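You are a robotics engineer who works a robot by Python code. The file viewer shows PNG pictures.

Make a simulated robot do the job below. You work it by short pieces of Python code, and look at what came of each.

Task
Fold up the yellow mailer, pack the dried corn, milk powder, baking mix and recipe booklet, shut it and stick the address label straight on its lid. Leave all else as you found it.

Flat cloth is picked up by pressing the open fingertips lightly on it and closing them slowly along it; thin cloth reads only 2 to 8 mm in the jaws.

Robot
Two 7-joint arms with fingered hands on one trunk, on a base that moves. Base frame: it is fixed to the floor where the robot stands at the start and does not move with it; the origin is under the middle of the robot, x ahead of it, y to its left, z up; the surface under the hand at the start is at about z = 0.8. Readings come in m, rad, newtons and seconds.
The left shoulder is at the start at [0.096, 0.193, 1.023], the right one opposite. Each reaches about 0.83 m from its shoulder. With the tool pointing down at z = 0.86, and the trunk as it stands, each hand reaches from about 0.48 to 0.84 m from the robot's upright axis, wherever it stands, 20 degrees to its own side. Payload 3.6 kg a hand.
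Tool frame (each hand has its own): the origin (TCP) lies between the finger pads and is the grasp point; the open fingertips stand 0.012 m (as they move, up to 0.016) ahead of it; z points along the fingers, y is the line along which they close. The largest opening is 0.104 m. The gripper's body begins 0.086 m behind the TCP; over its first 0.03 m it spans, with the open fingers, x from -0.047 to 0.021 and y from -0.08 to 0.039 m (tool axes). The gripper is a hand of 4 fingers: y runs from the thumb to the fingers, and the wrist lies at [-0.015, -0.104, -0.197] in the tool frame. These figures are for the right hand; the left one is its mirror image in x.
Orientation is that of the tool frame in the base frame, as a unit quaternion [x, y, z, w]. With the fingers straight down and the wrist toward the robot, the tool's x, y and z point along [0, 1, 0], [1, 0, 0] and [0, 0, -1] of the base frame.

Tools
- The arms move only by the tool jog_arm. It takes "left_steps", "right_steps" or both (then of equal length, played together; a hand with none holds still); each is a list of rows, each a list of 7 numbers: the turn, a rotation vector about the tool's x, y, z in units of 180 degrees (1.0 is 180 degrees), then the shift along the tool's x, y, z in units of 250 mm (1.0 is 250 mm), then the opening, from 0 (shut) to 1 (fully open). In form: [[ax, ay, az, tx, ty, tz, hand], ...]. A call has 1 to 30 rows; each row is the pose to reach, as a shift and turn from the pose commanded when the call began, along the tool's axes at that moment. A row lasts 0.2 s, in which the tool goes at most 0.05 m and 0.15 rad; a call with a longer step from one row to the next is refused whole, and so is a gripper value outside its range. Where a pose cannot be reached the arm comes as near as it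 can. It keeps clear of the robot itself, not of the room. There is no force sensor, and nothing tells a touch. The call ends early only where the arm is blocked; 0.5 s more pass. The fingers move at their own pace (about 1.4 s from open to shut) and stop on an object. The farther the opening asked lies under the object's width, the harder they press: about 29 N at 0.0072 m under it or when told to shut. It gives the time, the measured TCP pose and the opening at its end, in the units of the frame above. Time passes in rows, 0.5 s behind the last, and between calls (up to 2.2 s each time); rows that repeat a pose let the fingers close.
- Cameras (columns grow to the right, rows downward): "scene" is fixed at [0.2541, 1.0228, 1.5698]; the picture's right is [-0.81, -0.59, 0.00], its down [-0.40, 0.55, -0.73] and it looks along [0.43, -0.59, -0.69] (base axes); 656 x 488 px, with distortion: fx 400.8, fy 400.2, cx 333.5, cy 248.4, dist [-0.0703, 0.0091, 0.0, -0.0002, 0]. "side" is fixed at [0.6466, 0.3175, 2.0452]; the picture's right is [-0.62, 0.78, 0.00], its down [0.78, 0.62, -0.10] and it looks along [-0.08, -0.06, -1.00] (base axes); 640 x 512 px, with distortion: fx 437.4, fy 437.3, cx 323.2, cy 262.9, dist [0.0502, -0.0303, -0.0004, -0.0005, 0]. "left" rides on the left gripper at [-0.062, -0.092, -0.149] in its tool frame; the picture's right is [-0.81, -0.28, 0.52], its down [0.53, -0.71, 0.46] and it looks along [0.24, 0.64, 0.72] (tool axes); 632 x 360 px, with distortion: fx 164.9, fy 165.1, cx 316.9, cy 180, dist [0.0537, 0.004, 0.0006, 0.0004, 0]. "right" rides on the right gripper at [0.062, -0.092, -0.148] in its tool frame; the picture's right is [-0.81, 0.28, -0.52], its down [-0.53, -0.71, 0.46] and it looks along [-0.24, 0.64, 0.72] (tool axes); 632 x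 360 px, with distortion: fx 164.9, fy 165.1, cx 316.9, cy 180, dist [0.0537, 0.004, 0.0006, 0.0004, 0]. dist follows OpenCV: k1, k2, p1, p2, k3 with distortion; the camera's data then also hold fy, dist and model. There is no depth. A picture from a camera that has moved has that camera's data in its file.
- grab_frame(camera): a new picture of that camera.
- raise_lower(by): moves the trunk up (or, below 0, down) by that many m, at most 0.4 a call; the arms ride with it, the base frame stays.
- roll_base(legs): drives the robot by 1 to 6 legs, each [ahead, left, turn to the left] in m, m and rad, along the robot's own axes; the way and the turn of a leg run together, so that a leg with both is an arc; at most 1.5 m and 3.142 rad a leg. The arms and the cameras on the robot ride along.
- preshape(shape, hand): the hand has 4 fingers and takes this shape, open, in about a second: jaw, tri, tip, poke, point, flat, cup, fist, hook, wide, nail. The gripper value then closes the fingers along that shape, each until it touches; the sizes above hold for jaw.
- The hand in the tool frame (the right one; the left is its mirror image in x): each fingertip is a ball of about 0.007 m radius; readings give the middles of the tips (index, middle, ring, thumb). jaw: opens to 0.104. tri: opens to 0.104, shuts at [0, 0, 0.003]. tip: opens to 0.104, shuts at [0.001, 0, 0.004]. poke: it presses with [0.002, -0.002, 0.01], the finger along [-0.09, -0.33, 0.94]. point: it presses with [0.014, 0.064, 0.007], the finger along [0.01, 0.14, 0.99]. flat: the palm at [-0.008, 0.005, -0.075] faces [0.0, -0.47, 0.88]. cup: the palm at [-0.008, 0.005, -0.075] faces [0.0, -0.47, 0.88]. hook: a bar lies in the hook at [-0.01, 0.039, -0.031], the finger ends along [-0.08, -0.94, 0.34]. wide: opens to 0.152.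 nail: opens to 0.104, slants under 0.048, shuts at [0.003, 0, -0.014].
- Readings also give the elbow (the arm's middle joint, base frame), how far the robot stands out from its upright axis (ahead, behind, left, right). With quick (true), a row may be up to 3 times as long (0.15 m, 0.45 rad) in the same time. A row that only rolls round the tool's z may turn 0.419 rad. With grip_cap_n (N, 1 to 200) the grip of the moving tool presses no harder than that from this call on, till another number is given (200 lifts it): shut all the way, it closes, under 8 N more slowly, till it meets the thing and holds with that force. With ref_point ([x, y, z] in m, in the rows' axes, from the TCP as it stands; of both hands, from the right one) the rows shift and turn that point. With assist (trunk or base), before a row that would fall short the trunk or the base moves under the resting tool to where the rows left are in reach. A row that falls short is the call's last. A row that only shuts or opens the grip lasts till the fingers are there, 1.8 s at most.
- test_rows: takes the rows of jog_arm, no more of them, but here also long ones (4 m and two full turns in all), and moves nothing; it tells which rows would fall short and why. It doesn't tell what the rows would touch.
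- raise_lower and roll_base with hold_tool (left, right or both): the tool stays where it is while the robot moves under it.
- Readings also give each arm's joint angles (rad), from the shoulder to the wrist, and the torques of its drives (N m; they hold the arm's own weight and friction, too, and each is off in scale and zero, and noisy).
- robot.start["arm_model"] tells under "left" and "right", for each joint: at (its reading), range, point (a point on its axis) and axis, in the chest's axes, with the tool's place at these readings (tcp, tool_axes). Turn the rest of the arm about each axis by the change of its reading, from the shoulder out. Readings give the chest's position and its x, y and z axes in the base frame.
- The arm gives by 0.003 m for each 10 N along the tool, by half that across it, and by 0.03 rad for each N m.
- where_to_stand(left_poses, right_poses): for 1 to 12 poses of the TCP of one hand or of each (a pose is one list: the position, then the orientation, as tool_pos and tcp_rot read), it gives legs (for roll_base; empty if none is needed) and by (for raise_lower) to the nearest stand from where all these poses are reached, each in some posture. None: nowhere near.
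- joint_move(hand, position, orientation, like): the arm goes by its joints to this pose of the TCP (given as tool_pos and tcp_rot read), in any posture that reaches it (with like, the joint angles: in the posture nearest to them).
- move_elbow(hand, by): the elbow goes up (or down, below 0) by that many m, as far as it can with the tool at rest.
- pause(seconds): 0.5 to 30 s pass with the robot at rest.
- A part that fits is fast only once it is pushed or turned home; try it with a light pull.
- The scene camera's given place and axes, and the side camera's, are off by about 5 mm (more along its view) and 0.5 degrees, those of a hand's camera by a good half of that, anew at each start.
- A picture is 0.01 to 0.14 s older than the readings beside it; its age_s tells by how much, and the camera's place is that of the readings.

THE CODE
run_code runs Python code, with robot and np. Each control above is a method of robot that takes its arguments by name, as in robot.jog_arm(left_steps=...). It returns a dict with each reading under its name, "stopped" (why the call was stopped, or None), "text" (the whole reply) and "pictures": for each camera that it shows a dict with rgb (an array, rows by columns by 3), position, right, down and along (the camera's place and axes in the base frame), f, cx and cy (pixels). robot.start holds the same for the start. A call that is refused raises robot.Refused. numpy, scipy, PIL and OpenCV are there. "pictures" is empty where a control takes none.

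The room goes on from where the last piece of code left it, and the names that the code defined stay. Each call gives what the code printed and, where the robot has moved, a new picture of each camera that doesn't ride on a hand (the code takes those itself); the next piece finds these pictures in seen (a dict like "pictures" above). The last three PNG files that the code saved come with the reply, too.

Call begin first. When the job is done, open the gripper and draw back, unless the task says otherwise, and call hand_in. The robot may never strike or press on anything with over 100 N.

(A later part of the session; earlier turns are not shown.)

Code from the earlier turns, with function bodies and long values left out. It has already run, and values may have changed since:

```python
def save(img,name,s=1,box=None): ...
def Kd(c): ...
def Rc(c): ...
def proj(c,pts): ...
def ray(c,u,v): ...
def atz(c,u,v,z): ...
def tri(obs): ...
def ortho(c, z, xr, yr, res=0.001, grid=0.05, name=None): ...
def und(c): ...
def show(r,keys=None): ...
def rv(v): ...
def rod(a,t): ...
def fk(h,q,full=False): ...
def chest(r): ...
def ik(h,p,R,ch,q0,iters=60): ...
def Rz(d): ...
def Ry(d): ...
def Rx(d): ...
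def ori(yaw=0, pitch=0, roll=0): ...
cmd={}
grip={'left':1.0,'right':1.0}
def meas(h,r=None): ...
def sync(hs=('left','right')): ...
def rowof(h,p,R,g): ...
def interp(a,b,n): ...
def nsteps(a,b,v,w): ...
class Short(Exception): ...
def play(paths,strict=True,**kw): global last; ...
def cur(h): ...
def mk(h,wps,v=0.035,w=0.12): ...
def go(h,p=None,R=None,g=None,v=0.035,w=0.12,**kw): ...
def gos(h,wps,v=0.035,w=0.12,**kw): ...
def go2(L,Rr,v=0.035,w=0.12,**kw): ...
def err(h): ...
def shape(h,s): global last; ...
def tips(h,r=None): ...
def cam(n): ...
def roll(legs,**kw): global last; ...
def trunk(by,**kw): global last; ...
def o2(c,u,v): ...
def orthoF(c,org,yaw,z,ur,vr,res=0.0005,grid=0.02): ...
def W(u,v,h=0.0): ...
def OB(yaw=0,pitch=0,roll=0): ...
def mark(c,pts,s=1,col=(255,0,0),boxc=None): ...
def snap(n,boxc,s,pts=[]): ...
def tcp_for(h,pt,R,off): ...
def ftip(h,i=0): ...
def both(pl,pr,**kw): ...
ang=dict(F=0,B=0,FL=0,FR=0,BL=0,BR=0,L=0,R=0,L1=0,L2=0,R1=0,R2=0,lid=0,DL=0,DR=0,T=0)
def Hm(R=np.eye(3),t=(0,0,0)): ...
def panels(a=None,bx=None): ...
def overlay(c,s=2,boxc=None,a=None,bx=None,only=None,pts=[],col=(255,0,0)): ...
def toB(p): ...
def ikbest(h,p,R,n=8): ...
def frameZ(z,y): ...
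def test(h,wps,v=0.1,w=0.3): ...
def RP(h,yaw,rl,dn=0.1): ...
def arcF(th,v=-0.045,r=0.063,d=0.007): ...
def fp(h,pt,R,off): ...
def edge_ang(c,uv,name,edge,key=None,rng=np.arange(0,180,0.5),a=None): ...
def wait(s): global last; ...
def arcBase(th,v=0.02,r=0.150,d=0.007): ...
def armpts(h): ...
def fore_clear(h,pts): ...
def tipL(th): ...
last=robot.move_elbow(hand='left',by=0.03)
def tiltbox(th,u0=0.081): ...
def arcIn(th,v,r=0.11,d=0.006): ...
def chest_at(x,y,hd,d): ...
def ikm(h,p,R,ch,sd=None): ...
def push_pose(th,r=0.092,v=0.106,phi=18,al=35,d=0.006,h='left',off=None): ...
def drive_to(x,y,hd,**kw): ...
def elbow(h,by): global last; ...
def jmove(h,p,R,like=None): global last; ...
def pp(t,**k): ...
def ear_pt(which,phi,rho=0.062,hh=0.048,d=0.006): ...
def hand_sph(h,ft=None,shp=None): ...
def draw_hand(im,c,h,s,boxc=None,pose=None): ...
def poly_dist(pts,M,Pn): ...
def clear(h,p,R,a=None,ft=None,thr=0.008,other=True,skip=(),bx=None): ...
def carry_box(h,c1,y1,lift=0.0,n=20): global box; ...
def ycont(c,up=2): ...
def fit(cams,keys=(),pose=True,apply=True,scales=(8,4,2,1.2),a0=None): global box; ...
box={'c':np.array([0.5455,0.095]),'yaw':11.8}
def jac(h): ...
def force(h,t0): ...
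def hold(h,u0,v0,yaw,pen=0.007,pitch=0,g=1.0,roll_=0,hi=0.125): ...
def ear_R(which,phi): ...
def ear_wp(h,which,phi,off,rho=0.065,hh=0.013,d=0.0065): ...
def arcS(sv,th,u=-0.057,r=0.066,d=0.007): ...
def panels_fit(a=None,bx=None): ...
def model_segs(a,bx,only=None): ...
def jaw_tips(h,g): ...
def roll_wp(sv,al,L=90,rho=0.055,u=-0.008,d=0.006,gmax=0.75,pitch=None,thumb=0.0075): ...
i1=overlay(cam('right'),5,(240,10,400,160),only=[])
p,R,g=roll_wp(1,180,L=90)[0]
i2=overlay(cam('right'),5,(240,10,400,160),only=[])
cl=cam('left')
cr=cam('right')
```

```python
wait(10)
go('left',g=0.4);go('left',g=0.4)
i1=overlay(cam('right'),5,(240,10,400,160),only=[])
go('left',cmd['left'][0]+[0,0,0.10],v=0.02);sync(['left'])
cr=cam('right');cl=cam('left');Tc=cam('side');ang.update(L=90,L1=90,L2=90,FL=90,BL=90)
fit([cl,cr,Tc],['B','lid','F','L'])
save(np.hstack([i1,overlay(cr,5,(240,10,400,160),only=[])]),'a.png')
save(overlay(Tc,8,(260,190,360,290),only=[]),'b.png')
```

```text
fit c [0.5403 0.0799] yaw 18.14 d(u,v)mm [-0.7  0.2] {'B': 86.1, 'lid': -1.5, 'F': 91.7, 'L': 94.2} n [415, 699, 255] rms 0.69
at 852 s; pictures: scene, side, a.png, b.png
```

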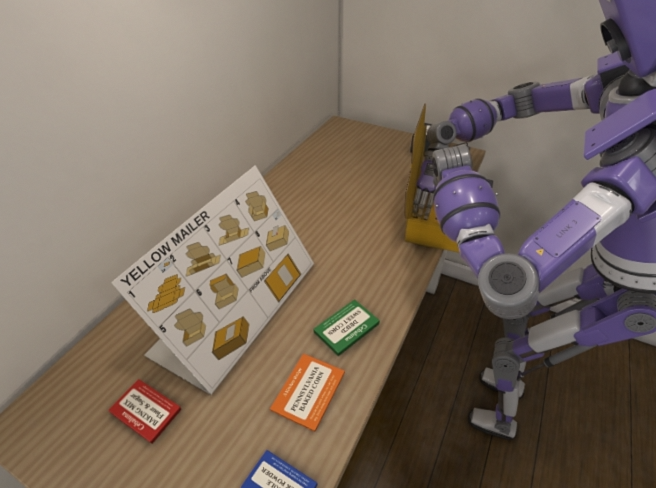

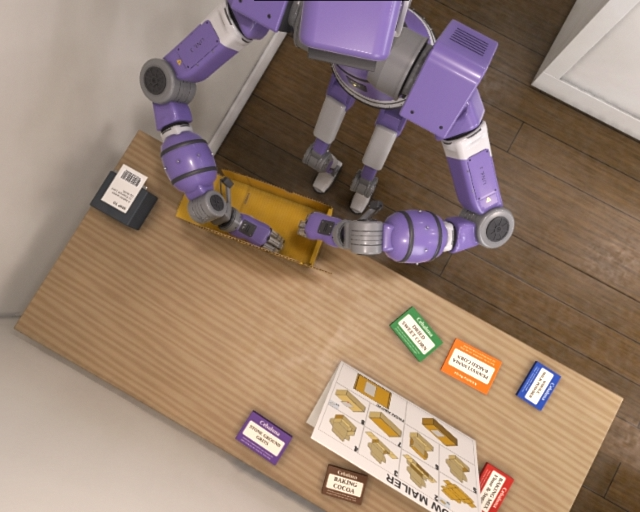

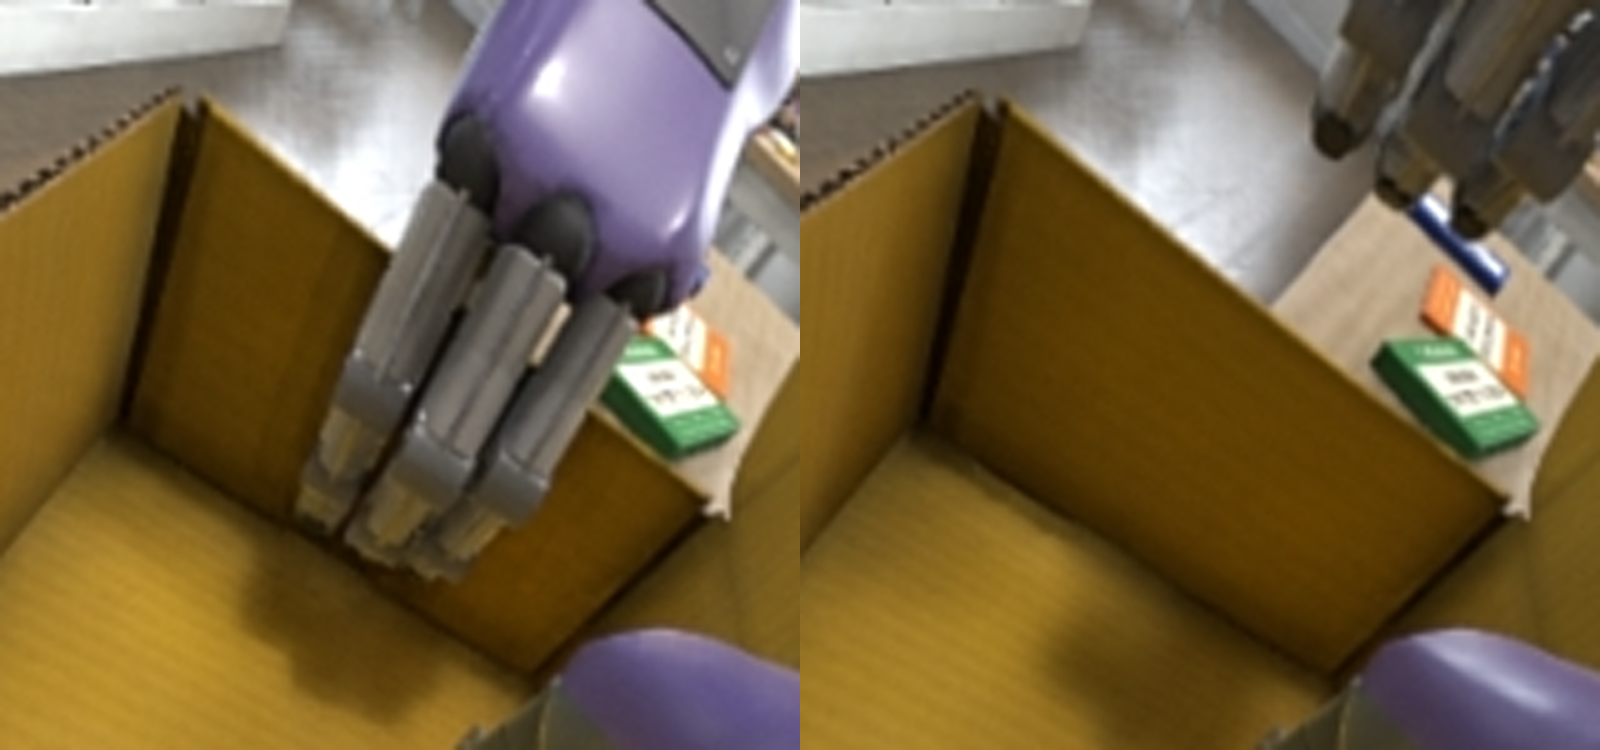

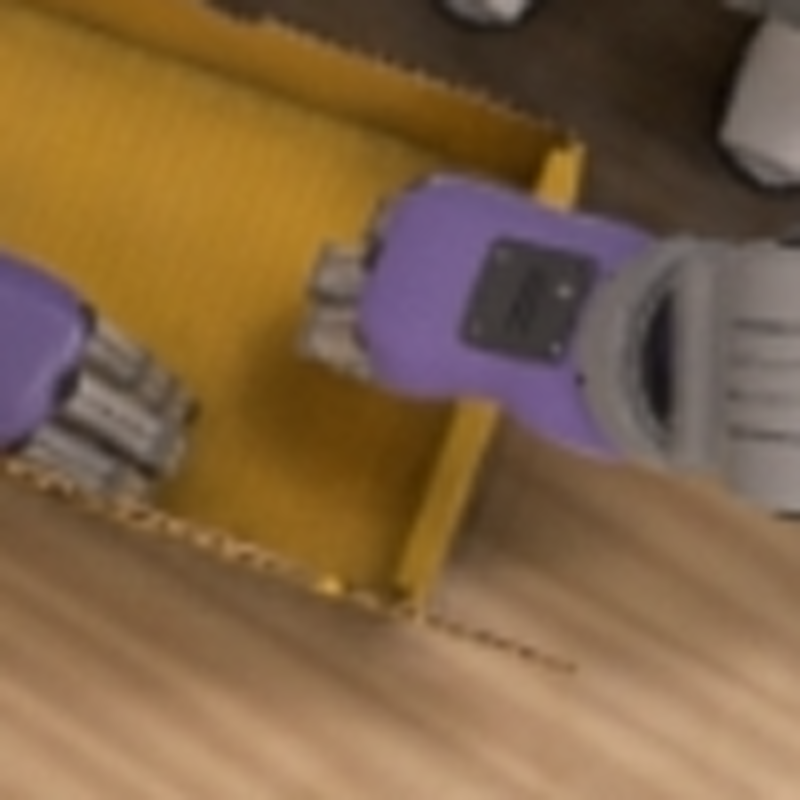

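```python
ang.update(L=91,F=89,B=88,lid=-4)
go('right',cmd['right'][0]+[0,0,0.015],v=0.005)
go('right',W(0.0,-0.05,0.03),OB(80),0.8,v=0.01)
go('right',W(-0.01,-0.06,0.14),v=0.02)
go('right',W(-0.08,-0.24,0.16),OB(40));sync(['right'])
go('left',W(-0.008,0.120,0.05),OB(-90),0.4,v=0.02)
go('left',g=0.0,grip_cap_n=15);print(last['left_width'],toB(tips('left')))
carry_box('left',(0.5325,0.175),4.0,n=24)
go('left',g=0.45,grip_cap_n=200);go('left',g=0.45)
go('left',cmd['left'][0]+[0,0,0.085],v=0.02);sync(['left'])
drive_to(0.129,0.104,9,hold_tool='both')
cr=cam('right');cl=cam('left');Tc=cam('side')
fit([cl,cr,Tc],['B','lid','F'])
save(np.vstack([overlay(cl,1.5),overlay(cr,1.5)]),'a.png');show(last)
```

```text
0.0057 [[-0.01319716  0.11462904  0.04803054]
 [ 0.00429318  0.11329883  0.0473245 ]
 [ 0.01909318  0.11290682  0.05131654]
 [-0.00706392  0.13288549  0.04815451]]
base [0.1289, 0.105, 0.15] None
fit c [0.5359 0.1718] yaw 8.94 d(u,v)mm [ 3.2 -3.5] {'B': 81.2, 'lid': 4.7, 'F': 92.7} n [422, 389, 230] rms 0.68
left [0.5155 0.2927 0.9397] [ 0.999  0.034 -0.001  0.004] w 0.045 q [ 1.16  0.86 -0.78  1.94  1.61 -1.39 -0.82] elb [0.29 0.55 1.07]
right [ 0.5423 -0.1729  0.9686] [ 0.273  0.962  0.001 -0.001] w 0.0831 q [ 1.48  1.75 -1.32  2.11  1.93 -0.78 -0.69] elb [ 0.25 -0.39  1.24]
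chest [0.1698, 0.1122, 1.2271] 23.4 trav [-0.448, 0.088] base [0.1289, 0.105, 0.15] stop None
at 875 s; pictures: scene, side, a.png
```

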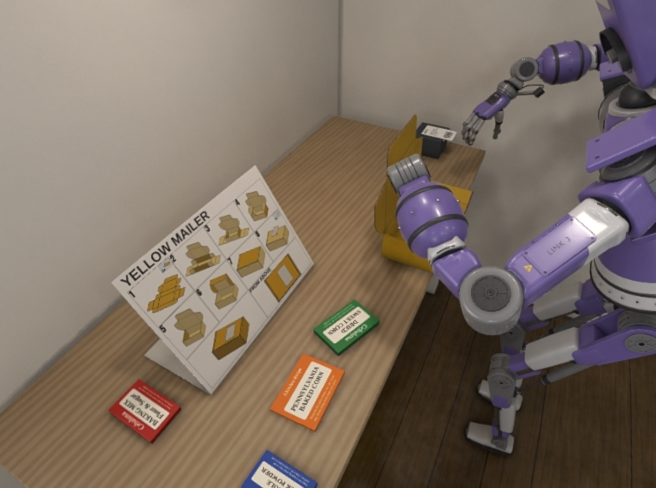

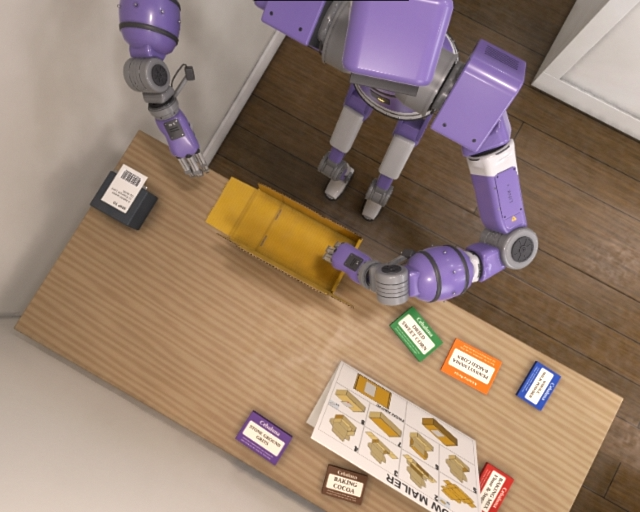

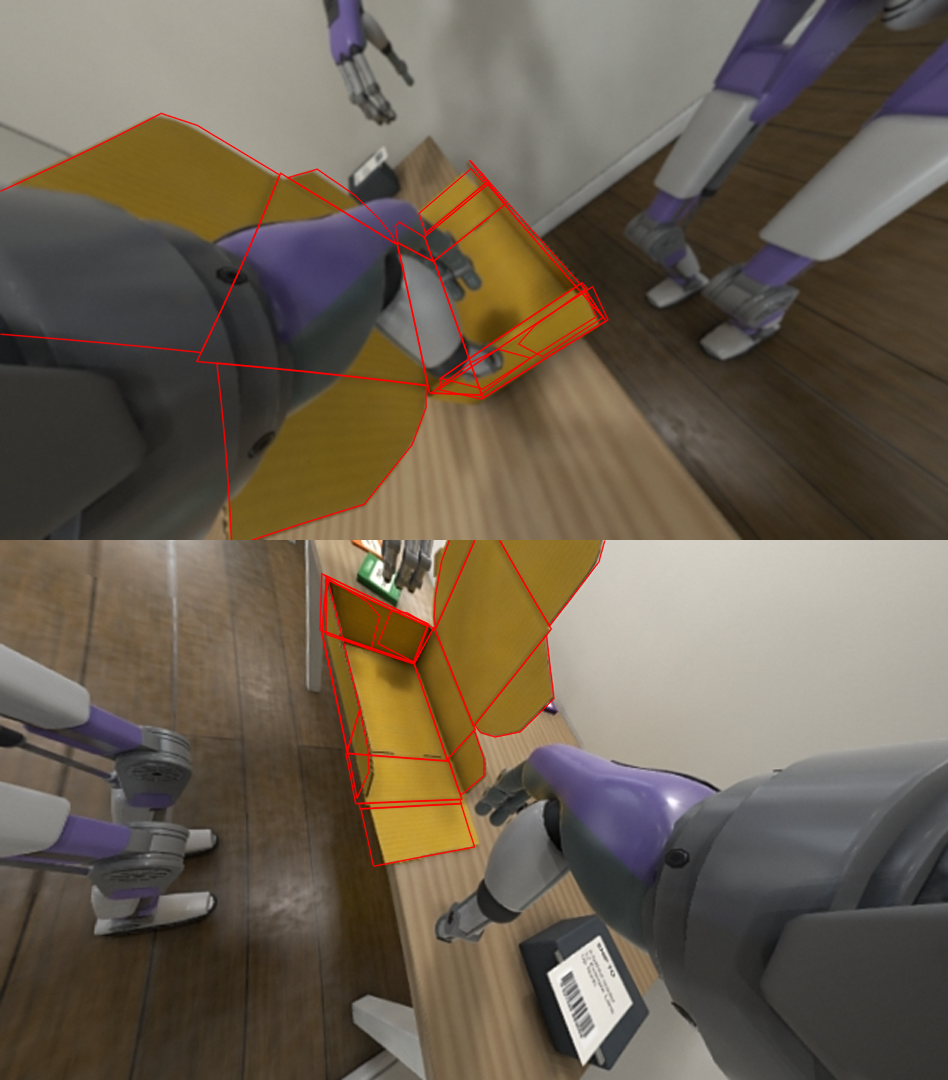

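```python
box['yaw']=10.5;ang.update(B=88,lid=-3,F=89)
fit([cl,cr,Tc],['B','lid','F'],scales=(4,2,1.2))
def edge_u(v):
    n=np.array([np.cos(np.radians(8.5)),np.sin(np.radians(8.5))]);a=(W(0,v)[:2]-[0.4947,0.1044])@n;b=(W(1,v)[:2]-W(0,v)[:2])@n;return -a/b
print(edge_u(0),edge_u(-0.19))
shape('right','poke');sync(['right']);oR=ftip('right');RR=OB(25,0)
gos('right',[fp('right',W(0.095,-0.255,0.10),RR,oR),fp('right',W(0.095,-0.255,0.012),RR,oR)])
go('right',*fp('right',W(0.095,-0.255,0.002),RR,oR),v=0.005);print(err('right'),toB(tips('right')[0]))
go('right',*fp('right',W(0.052,-0.255,0.002),RR,oR),v=0.005)
gos('right',[fp('right',W(0.06,-0.255,0.015),RR,oR),fp('right',W(0.03,-0.26,0.13),RR,oR)],v=0.02)
cr=cam('right');cl=cam('left');Tc=cam('side');box['yaw']-=4;box['c']=W(-0.006,0)[:2]
fit([cl,cr,Tc],['B','lid','F']);print(edge_u(0),edge_u(-0.19))
save(np.vstack([overlay(cl,1.5),overlay(cr,1.5)]),'a.png')
```

```text
fit c [0.5406 0.1721] yaw 9.30 d(u,v)mm [ 4.7 -0.6] {'B': 86.2, 'lid': -1.7, 'F': 89.8} n [462, 417, 236] rms 0.69
-0.05539672816403032 -0.05803972972324961
(array([0.1, 1.3, 0.8]), array([-0. ,  0.2, -0.1])) [ 0.09024607 -0.25494132  0.00480157]
fit c [0.5344 0.177 ] yaw 3.90 d(u,v)mm [0.3 5.5] {'B': 89.8, 'lid': -5.7, 'F': 87.4} n [531, 617, 231] rms 0.68
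-0.050166969766615416 -0.03487982167885966
at 883 s; pictures: scene, side, a.png
```

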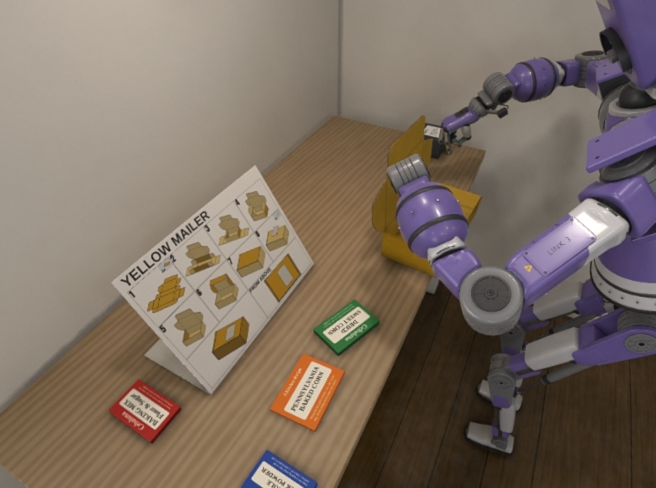

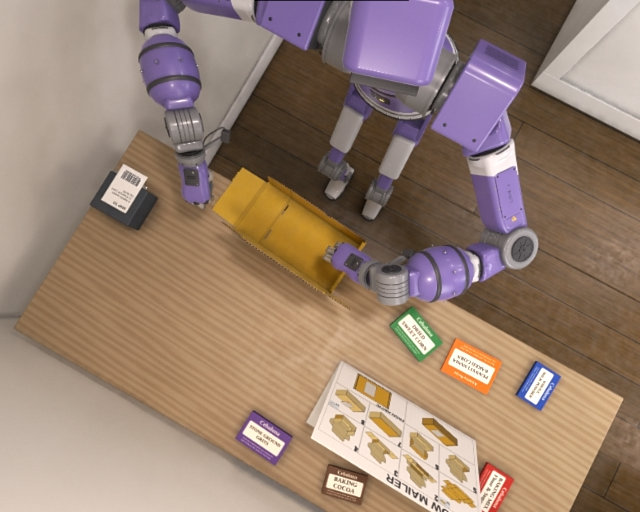

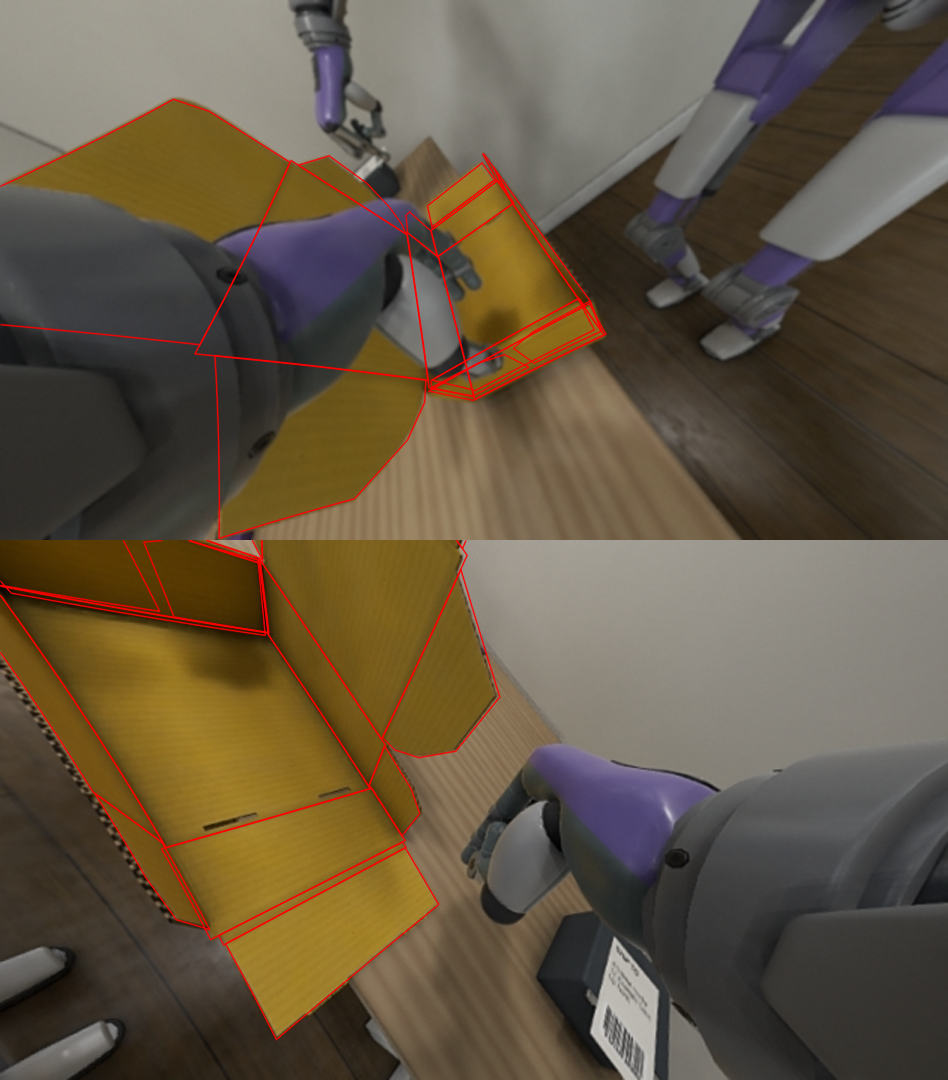

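```python
t0L=hold('left',0.0,0.005,-80,pen=0.009,hi=0.13)
shape('right','point');go('right',g=1.0);sync(['right']);oR=ftip('right');print(oR)
for t in range(-10,126,27): print(t,clear('right',*ear_wp('right','BR',t,oR),a={'BR':max(t,0)},thr=0.006))
wr=[fp('right',W(0.07,-0.24,0.13),ear_R('BR',0),oR),fp('right',W(0.105,-0.215,0.05),ear_R('BR',0),oR),fp('right',W(0.102,-0.195,0.013),ear_R('BR',0),oR)]
r=test('right',wr+[ear_wp('right','BR',t,oR) for t in range(-10,121,10)])
if 'fall short' not in r['text']:
    gos('right',wr[:2],v=0.025);print(err('right'))
    gos('right',wr[2:]+[ear_wp('right','BR',-8,oR)],v=0.015);print(err('right'),toB(tips('right')[0]))
    gos('right',[ear_wp('right','BR',t,oR) for t in range(-5,44,3)],v=0.012,w=0.08)
    print(err('right'),force('left',t0L),toB(tips('right')[0]))
    cl=cam('left');cr=cam('right')
    save(np.vstack([overlay(cl,1.5,a={'BR':43},only=['BR','B','base','R2']),overlay(cr,1.5,a={'BR':43},only=['BR','B','base','R2'])]),'a.png')
```

```text
clear ['table-tip1 4']
hold (array([ 0. , -1. ,  6.3]), array([-1.2, -0.5, -0.1])) [0.0035 0.0048 0.0083 0.0045] F [  0.5  -1.2 -13.5]
[0.0143 0.0632 0.0001]
-10 []
17 ['BR-tip0 0']
44 ['BR-tip0 0']
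71 ['BR-tip0 0']
98 ['BR-tip0 1']
125 ['BR-tip0 1']
21 every row is in reach
right fingertips at the last pose, as now bent (base frame): [[0.562, 0.082, 0.817], [0.565, -0.004, 0.855], [0.579, -0.011, 0.858], [0.549, 0.047, 0.835]]
(array([ 0.6, -0.2, -0.3]), array([-0.1,  0.1,  0. ]))
(array([ 0.2, -0.9, -2. ]), array([-0.2,  0.1, -0.1])) [ 0.09671477 -0.18628686  0.01083694]
(array([ 0.1, -0.7, -1.4]), array([-0.3,  0.1,  0.2])) [  1.5  -2.4 -14.1] [ 0.04132195 -0.17467876  0.01129743]
at 899 s; pictures: scene, side, a.png
```

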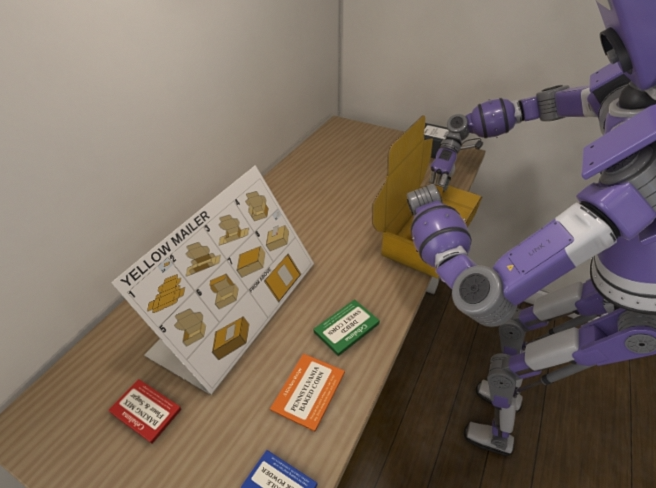

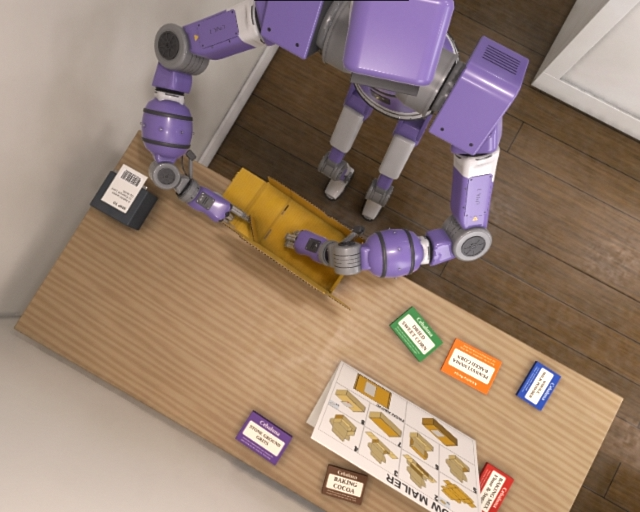

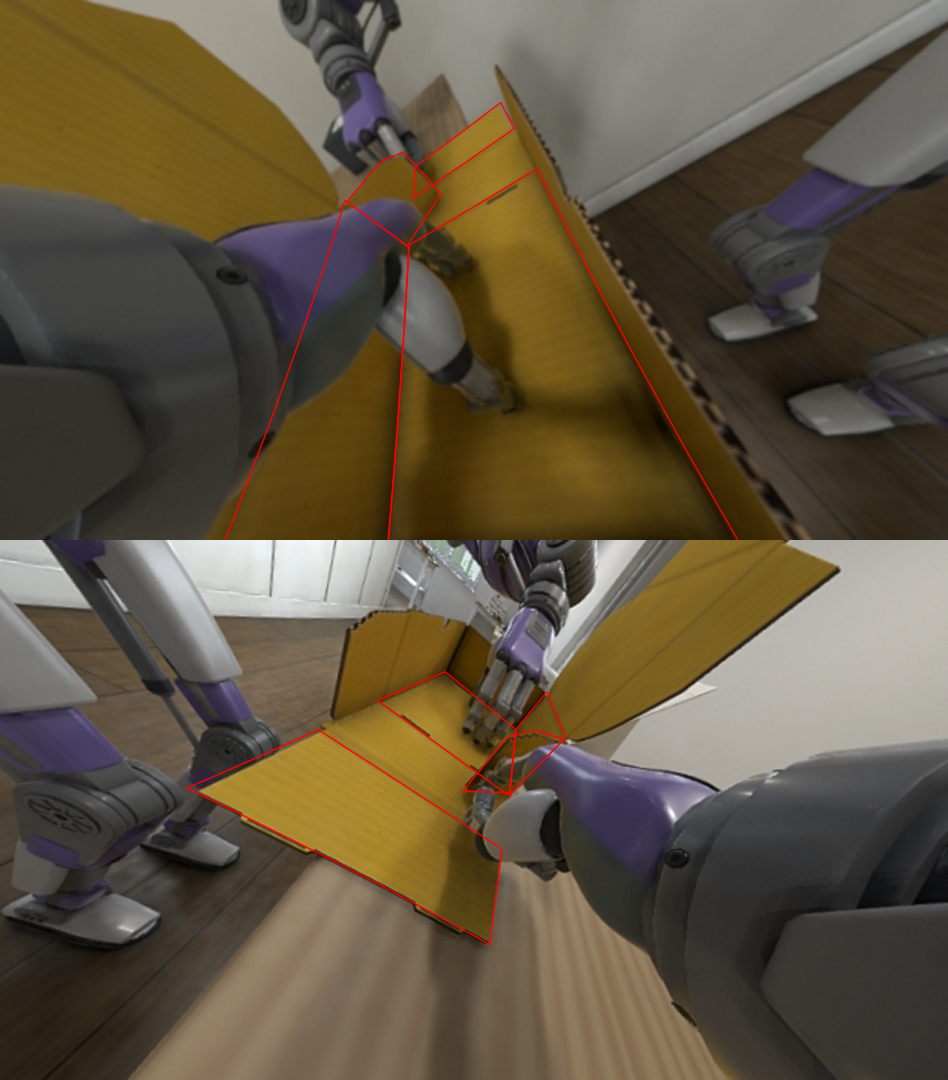

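```python
gos('right',[ear_wp('right','BR',t,oR) for t in range(46,125,3)],v=0.012,w=0.08)
print(err('right'),force('left',t0L),toB(tips('right')[0]))
wait(20)
gos('right',[ear_wp('right','BR',t,oR) for t in range(118,64,-10)],v=0.012,w=0.08);ang['BR']=99
wr=[fp('right',W(0.0,-0.20,0.07),ear_R('BR',60),oR),fp('right',W(0.0,-0.23,0.11),ear_R('FR',0),oR),fp('right',W(-0.105,-0.22,0.11),ear_R('FR',0),oR),fp('right',W(-0.105,-0.195,0.013),ear_R('FR',0),oR)]
r=test('right',wr+[ear_wp('right','FR',t,oR) for t in range(-10,126,15)])
if 'fall short' not in r['text']:
    gos('right',wr+[ear_wp('right','FR',-10,oR)],v=0.02);print(err('right'),toB(tips('right')[0]))
    gos('right',[ear_wp('right','FR',t,oR) for t in range(-5,125,3)],v=0.012,w=0.08)
    print(err('right'),force('left',t0L),toB(tips('right')[0]))
    wait(20)
    gos('right',[ear_wp('right','FR',t,oR) for t in range(118,69,-10)],v=0.012,w=0.08)
    go('right',cmd['right'][0]+Rz(4)@[0,-0.06,0.10],v=0.02)
    cl=cam('left');cr=cam('right');Tc=cam('side');ang['FR']=99
    fit([cl,cr,Tc],['B','lid','F'])
    bb=(200,160,330,280)
    save(np.hstack([overlay(Tc,6,bb,only=[]),overlay(Tc,6,bb,only=['BR','base','FR'])]),'a.png')
```

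```text
(array([ 0.5,  0. , -1.4]), array([-0.1, -0.1,  0.3])) [  1.6  -2.7 -14.3] [ 0.02389724 -0.09240692  0.01114147]
17 every row is in reach
right fingertips at the last pose, as now bent (base frame): [[0.518, 0.084, 0.816], [0.553, 0.007, 0.855], [0.568, 0.005, 0.858], [0.518, 0.046, 0.835]]
(array([-0.6, -3.1,  0.3]), array([-0. ,  0. ,  0.1])) [-0.09914447 -0.18954551  0.01302484]
(array([ 0.3, -2.2, -1.3]), array([-0.2, -0.2, -0.3])) [ -0.   -0.3 -13.8] [-0.02140018 -0.09271721  0.01128887]
fit c [0.5344 0.1783] yaw 3.91 d(u,v)mm [0.  1.3] {'B': 85.3, 'lid': 0.8, 'F': 87.6} n [443, 450, 209] rms 0.70
at 968 s; pictures: scene, side, a.png
```

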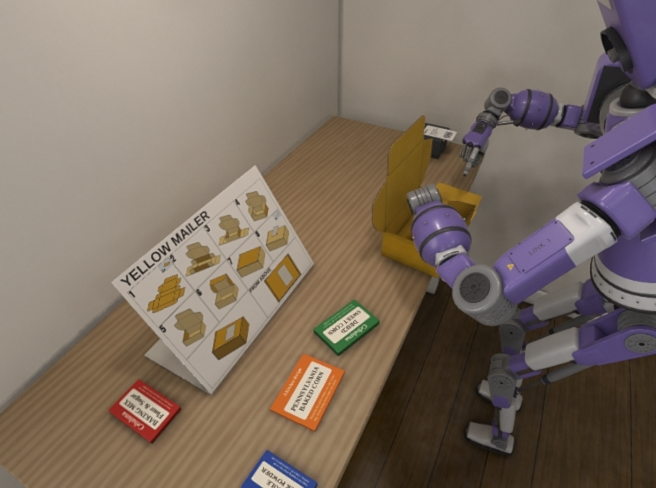

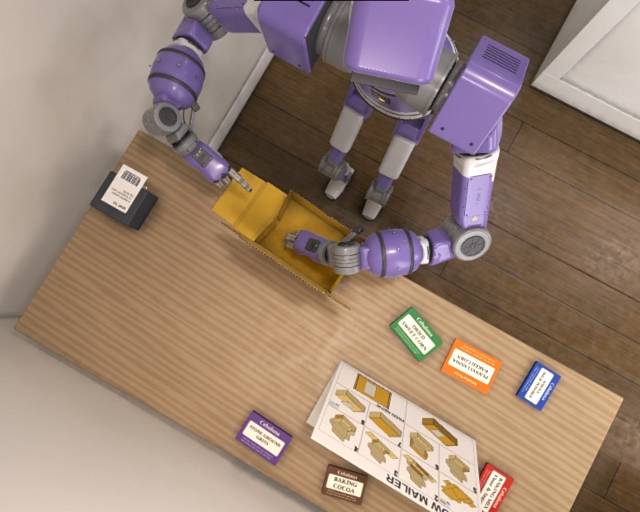

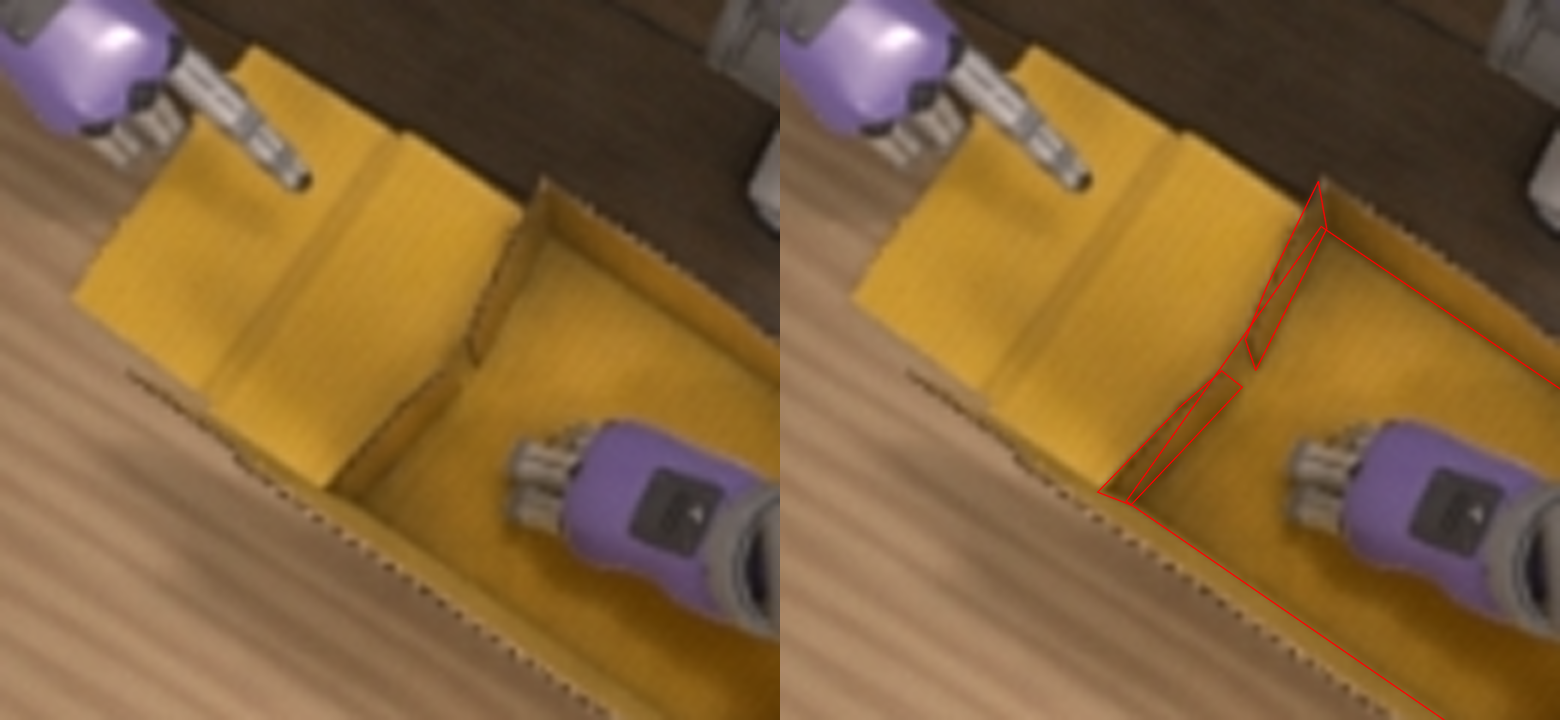

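```python
ang.update(B=88,lid=-3)
go('left',cmd['left'][0]+[0,0,0.022],v=0.006);sync(['left'])
Rh=OB(-86,0,0)
print(clear('left',W(0.015,0.045,0.012),Rh,skip=('base',),thr=0.008,ft=jaw_tips('left',0.9)))
go('left',W(0.015,0.045,0.022),Rh,0.9,v=0.01);go('left',W(0.015,0.045,0.018),Rh,v=0.005);print(err('left'));t0L=last['left_joint torques']
go('left',W(0.015,0.045,-0.001),v=0.004);print('hold',err('left'),np.round(toB(tips('left'))[:,2],4),'F',force('left',t0L))
Rp=RP('right',25,35)
wr=[fp('right',W(-0.02,-0.26,0.14),OB(45,40),oR),fp('right',W(-0.105,-0.22,0.08),Rp,oR),fp('right',W(-0.11,-0.195,-0.024),Rp,oR),fp('right',W(-0.058,-0.19,-0.022),Rp,oR)]
print([clear('right',*w_) for w_ in wr])
r=test('right',wr+[fp('right',arcS(-1,t,u=-0.056),Rp,oR) for t in range(0,91,15)])
print(last['right_joint angles'],[ikm('right',*w_,chest(last),[last['right_joint angles']]) for w_ in wr])
```

```text
['table-tip0 4']
(array([-0.2, -0.1, -0.5]), array([-0.1, -0.2, -0. ]))
hold (array([ 1.1, -0.8,  9.1]), array([-1. , -0.9, -0. ])) [0.0044 0.0066 0.0095 0.0038] F [ -0.9   0.6 -16.2]
[[], [], [], []]
17 every row is in reach
right fingertips at the last pose, as now bent (base frame): [[0.487, 0.041, 0.869], [0.462, -0.042, 0.832], [0.466, -0.055, 0.838], [0.469, 0.013, 0.843]]
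[0.307, 1.0, 0.037, 1.892, 1.824, -1.274, -1.183] [(0.46, array([-0.27,  0.52,  0.58,  2.05,  1.99, -0.93, -1.35]), array([-0.46, -0.41,  0.2 ])), (0.25, array([-0.08,  0.1 ,  0.53,  1.48,  2.4 , -1.57, -2.75]), array([-0.45, -0.29,  0.13])), (0.0, array([ 0.23,  0.02,  0.78,  0.86,  2.01, -1.92, -3.  ]), array([-0.36, -0.26,  0.1 ])), (0.0, array([ 0.35,  0.05,  0.74,  0.79,  1.99, -1.86, -3.  ]), array([-0.33, -0.26,  0.1 ]))]
at 976 s; pictures: scene, side
```

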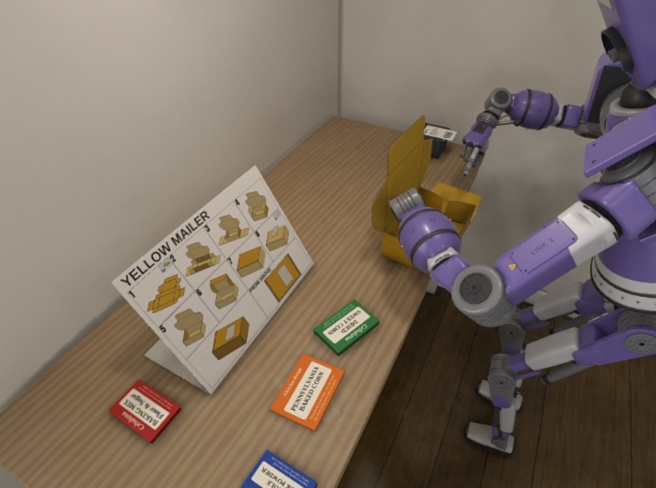

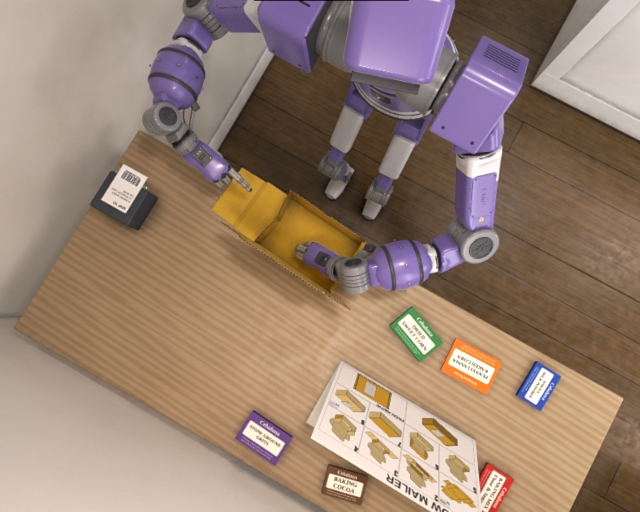

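```python
gos('right',wr[:3],v=0.025);print(err('right'),last['right_joint angles'])
gos('right',wr[3:],v=0.015)
gos('right',[fp('right',arcS(-1,t,u=-0.056),Rp,oR) for t in range(0,71,4)],v=0.012)
print(err('right'),force('left',t0L),toB(tips('right')[0]))
c1=cam('left')
gos('right',[fp('right',arcS(-1,t,u=-0.056),Rp,oR) for t in range(72,94,3)],v=0.012)
print(err('right'),force('left',t0L),toB(tips('right')[0]))
cl=cam('left');cr=cam('right');Tc=cam('side');ang['R']=91
fit([cl,cr,Tc],['B','lid','R','F'])
save(np.vstack([overlay(c1,1.5,only=['R','R2','F','B','DR'],a={'R':68}),overlay(cl,1.5,only=['R','R2','F','B','DR'])]),'b.png')
wait(20)
```

```text
(array([-1.4, -2. , -1.3]), array([ 0. , -0.3,  0.1])) [0.223, 0.033, 0.735, 0.859, 2.051, -1.913, -3.012]
(array([ 1.8, -1.3, -1.2]), array([ 0.1, -0.1,  0.1])) [ -1.8   1.9 -15.8] [-0.05500933 -0.15912275  0.05683393]
(array([-1.6, -3.7, -0.9]), array([ 0.2, -0.3,  0.2])) [ -0.8  -0.1 -18.2] [-0.05694117 -0.13554019  0.06518941]
fit c [0.532  0.1785] yaw 4.42 d(u,v)mm [-2.4  0.3] {'B': 84.4, 'lid': 2.2, 'R': 91.6, 'F': 90.0} n [617, 245, 203] rms 0.63
at 1008 s; pictures: scene, side, b.png
```

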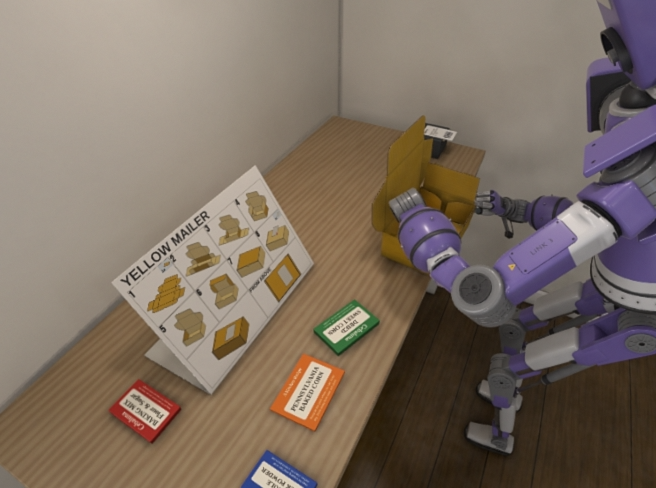

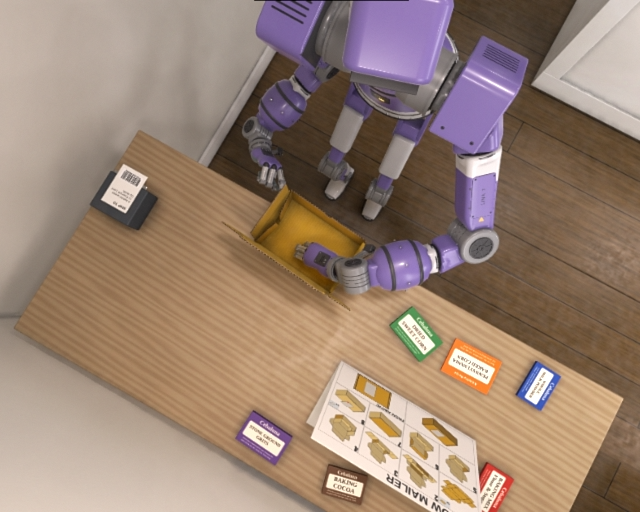

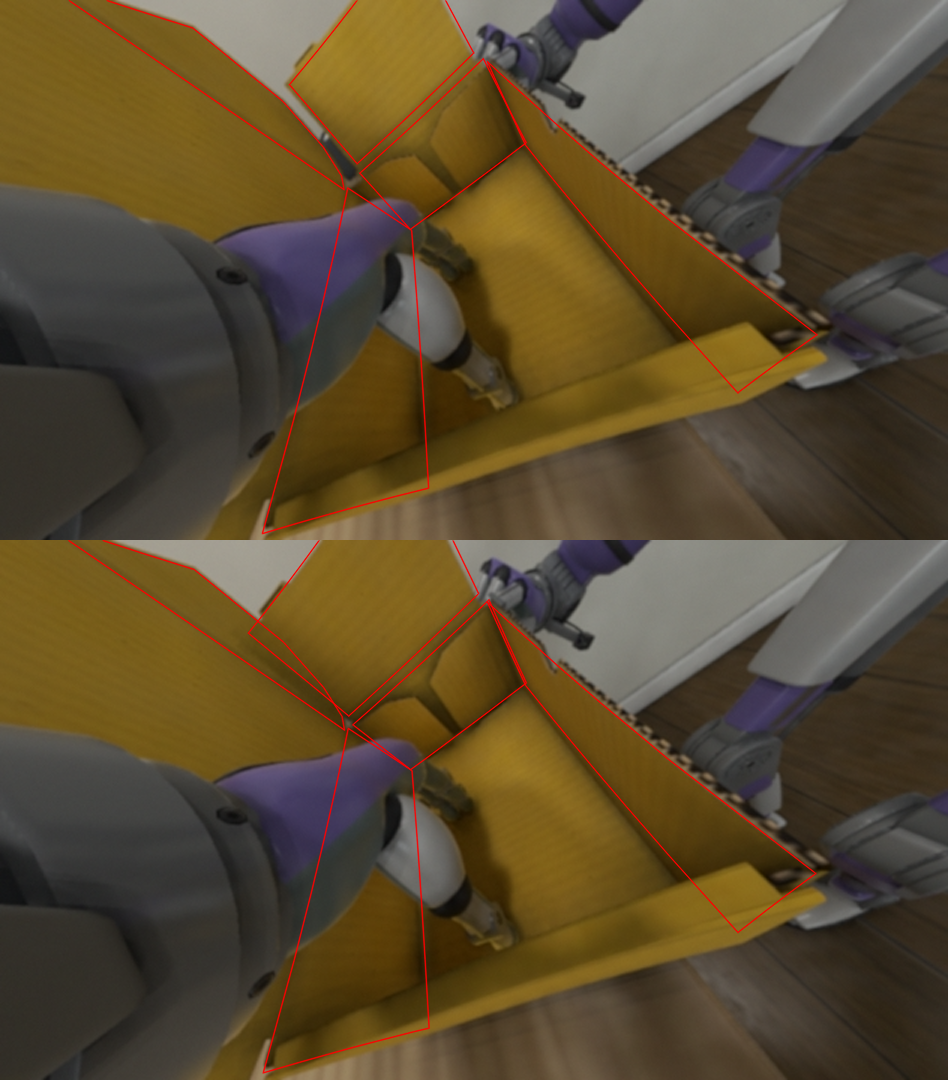

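```python
gos('right',[fp('right',arcS(-1,t,u=-0.056),Rp,oR) for t in range(90,54,-7)],v=0.012)
wr=[fp('right',W(-0.07,-0.24,0.08),Rp,oR),fp('right',W(-0.03,-0.26,0.15),OB(45,50),oR),fp('right',W(-0.01,-0.26,0.15),OB(85,35),oR)]
r=test('right',wr);gos('right',wr)
shape('right','jaw');sync(['right']);go('right',g=0.75)
cl=cam('left');cr=cam('right');Tc=cam('side');ang['R']=70
fit([cl,cr,Tc],['B','lid','R','F'])
wr=[roll_wp(-1,0,L=62)[0]]+[roll_wp(-1,al,L=L_)[0] for al,L_ in [(0,67),(3,72),(6,77),(10,82),(14,87),(18,91)]]+[roll_wp(-1,al,L=91)[0] for al in range(24,81,5)]
r=test('right',wr)
for al in [0,60,90,120,160]:
    (p,R,g),a=roll_wp(-1,al);print(al,clear('right',p,R,a=a,ft=jaw_tips('right',g),thr=0.006))
if 'fall short' not in r['text']:
    gos('right',wr[:1],v=0.02);print(err('right'))
    gos('right',wr[1:],v=0.008,w=0.06)
    print(err('right'),force('left',t0L),toB(tips('right')))
    cl=cam('left');cr=cam('right');ang.update(R=91,R1=40,R2=40)
    save(np.vstack([overlay(cl,1.5,only=['R','R2','F']),overlay(cr,1.5,only=['R','R2','F','B'])]),'b.png')
```

```text
7 every row is in reach
right fingertips at the last pose, as now bent (base frame): [[0.542, -0.082, 0.954], [0.566, -0.173, 0.962], [0.58, -0.178, 0.963], [0.538, -0.124, 0.958]]
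fit c [0.5308 0.1795] yaw 4.28 d(u,v)mm [-1.1  1.1] {'B': 83.1, 'lid': 3.7, 'R': 67.2, 'F': 91.4} n [714, 223, 216] rms 0.64
19 every row is in reach
right fingertips at the last pose, as now bent (base frame): [[0.521, 0.113, 0.908], [0.537, 0.114, 0.908], [0.553, 0.115, 0.912], [0.534, 0.024, 0.884]]
0 ['R2-tip1 -0']
60 ['R2-tip1 -0']
90 ['R2-tip0 -0']
120 ['R-tip3 1', 'R1-thumb 2', 'R2-tip0 -0']
160 ['R-tip3 1', 'R2-tip0 -0']
(array([ 1.9, -0.6,  0.8]), array([0.1, 0.2, 0.4]))
(array([-0.6, -0.8,  0.6]), array([0.3, 0.1, 0.1])) [ -0.8  -0.2 -17.5] [[-0.0146953  -0.06691192  0.10188234]
 [ 0.0020029  -0.06598113  0.10199996]
 [ 0.01771049 -0.06599542  0.10663151]
 [-0.00913359 -0.15717751  0.07864811]]
at 1022 s; pictures: scene, side, b.png
```

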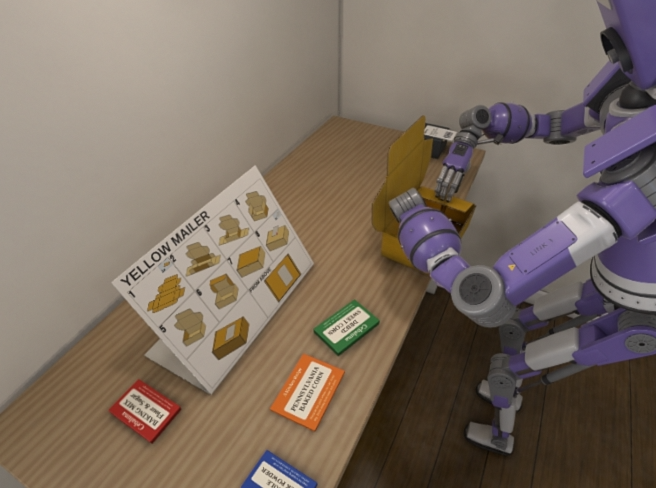

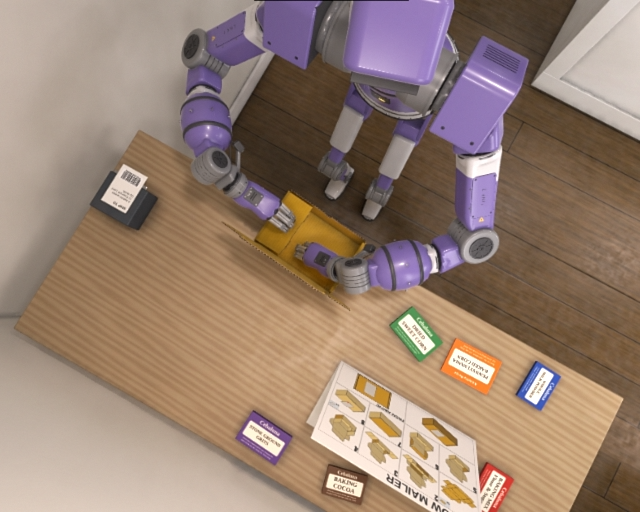

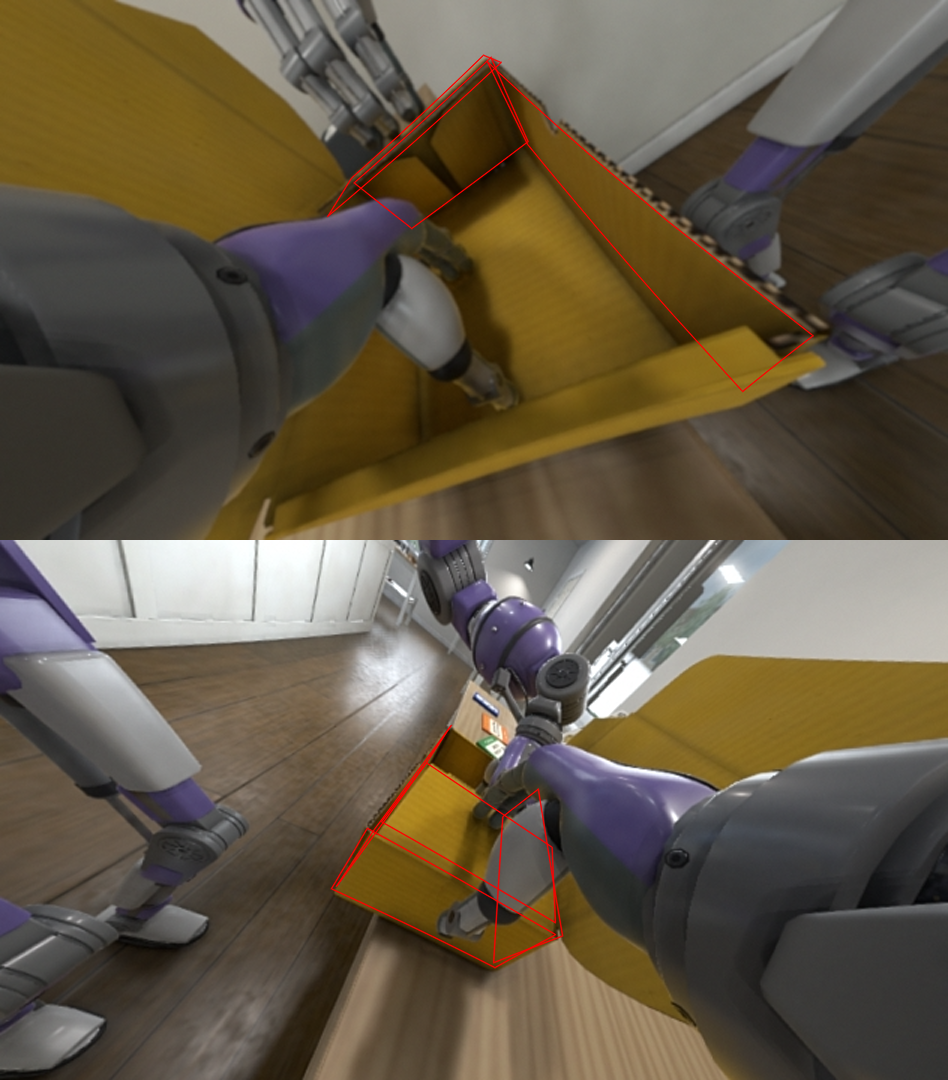

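```python
gos('right',[roll_wp(-1,al,L=90.5,rho=np.interp(al,[85,140],[0.055,0.059]))[0] for al in range(85,141,5)],v=0.012,w=0.08,grip_cap_n=200)
print(err('right'),force('left',t0L),toB(tips('right'))[:,1],last['right_width'])
LB=(230,20,390,170)
i0=overlay(cam('left'),3.3,LB,only=[])
gos('right',[roll_wp(-1,al,L=90.5,rho=0.059)[0] for al in range(146,165,6)],v=0.012,w=0.08)
wait(3);print(err('right'),toB(tips('right'))[:,1],last['right_width'])
i1=overlay(cam('left'),3.3,LB,only=[])
p,R,g=roll_wp(-1,176,L=90,rho=0.058)[0]
go('right',p,R,0.0,v=0.005);go('right',g=0.0)
for i in range(4):
    wait(5);print(last['right_width'],err('right')[0],np.round(toB(tips('right'))[:,1],4))
i2=overlay(cam('left'),3.3,LB,only=[])
save(np.hstack([i0,i1,i2]),'a.png')
```

```text
(array([-0.4,  1.2,  1.3]), array([0.1, 0.3, 0.2])) [ -1.9   0.9 -17.2] [-0.07352486 -0.07336629 -0.07242397 -0.13430788] 0.0452
(array([-0.4, -0.9,  1.8]), array([0.1, 0.3, 0.2])) [-0.09635089 -0.09599409 -0.09635011 -0.13352992] 0.0247
0.0118 [-0.3 -2.2  2.5] [-0.1127 -0.1122 -0.1125 -0.1314]
0.0123 [-0.4 -2.1  2.4] [-0.1126 -0.1124 -0.1123 -0.1318]
0.0118 [-0.5 -1.9  2.6] [-0.1131 -0.1126 -0.1119 -0.1315]
0.0118 [-0.4 -1.7  0.8] [-0.1129 -0.1131 -0.1123 -0.1311]
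at 1051 s; pictures: scene, side, a.png
```

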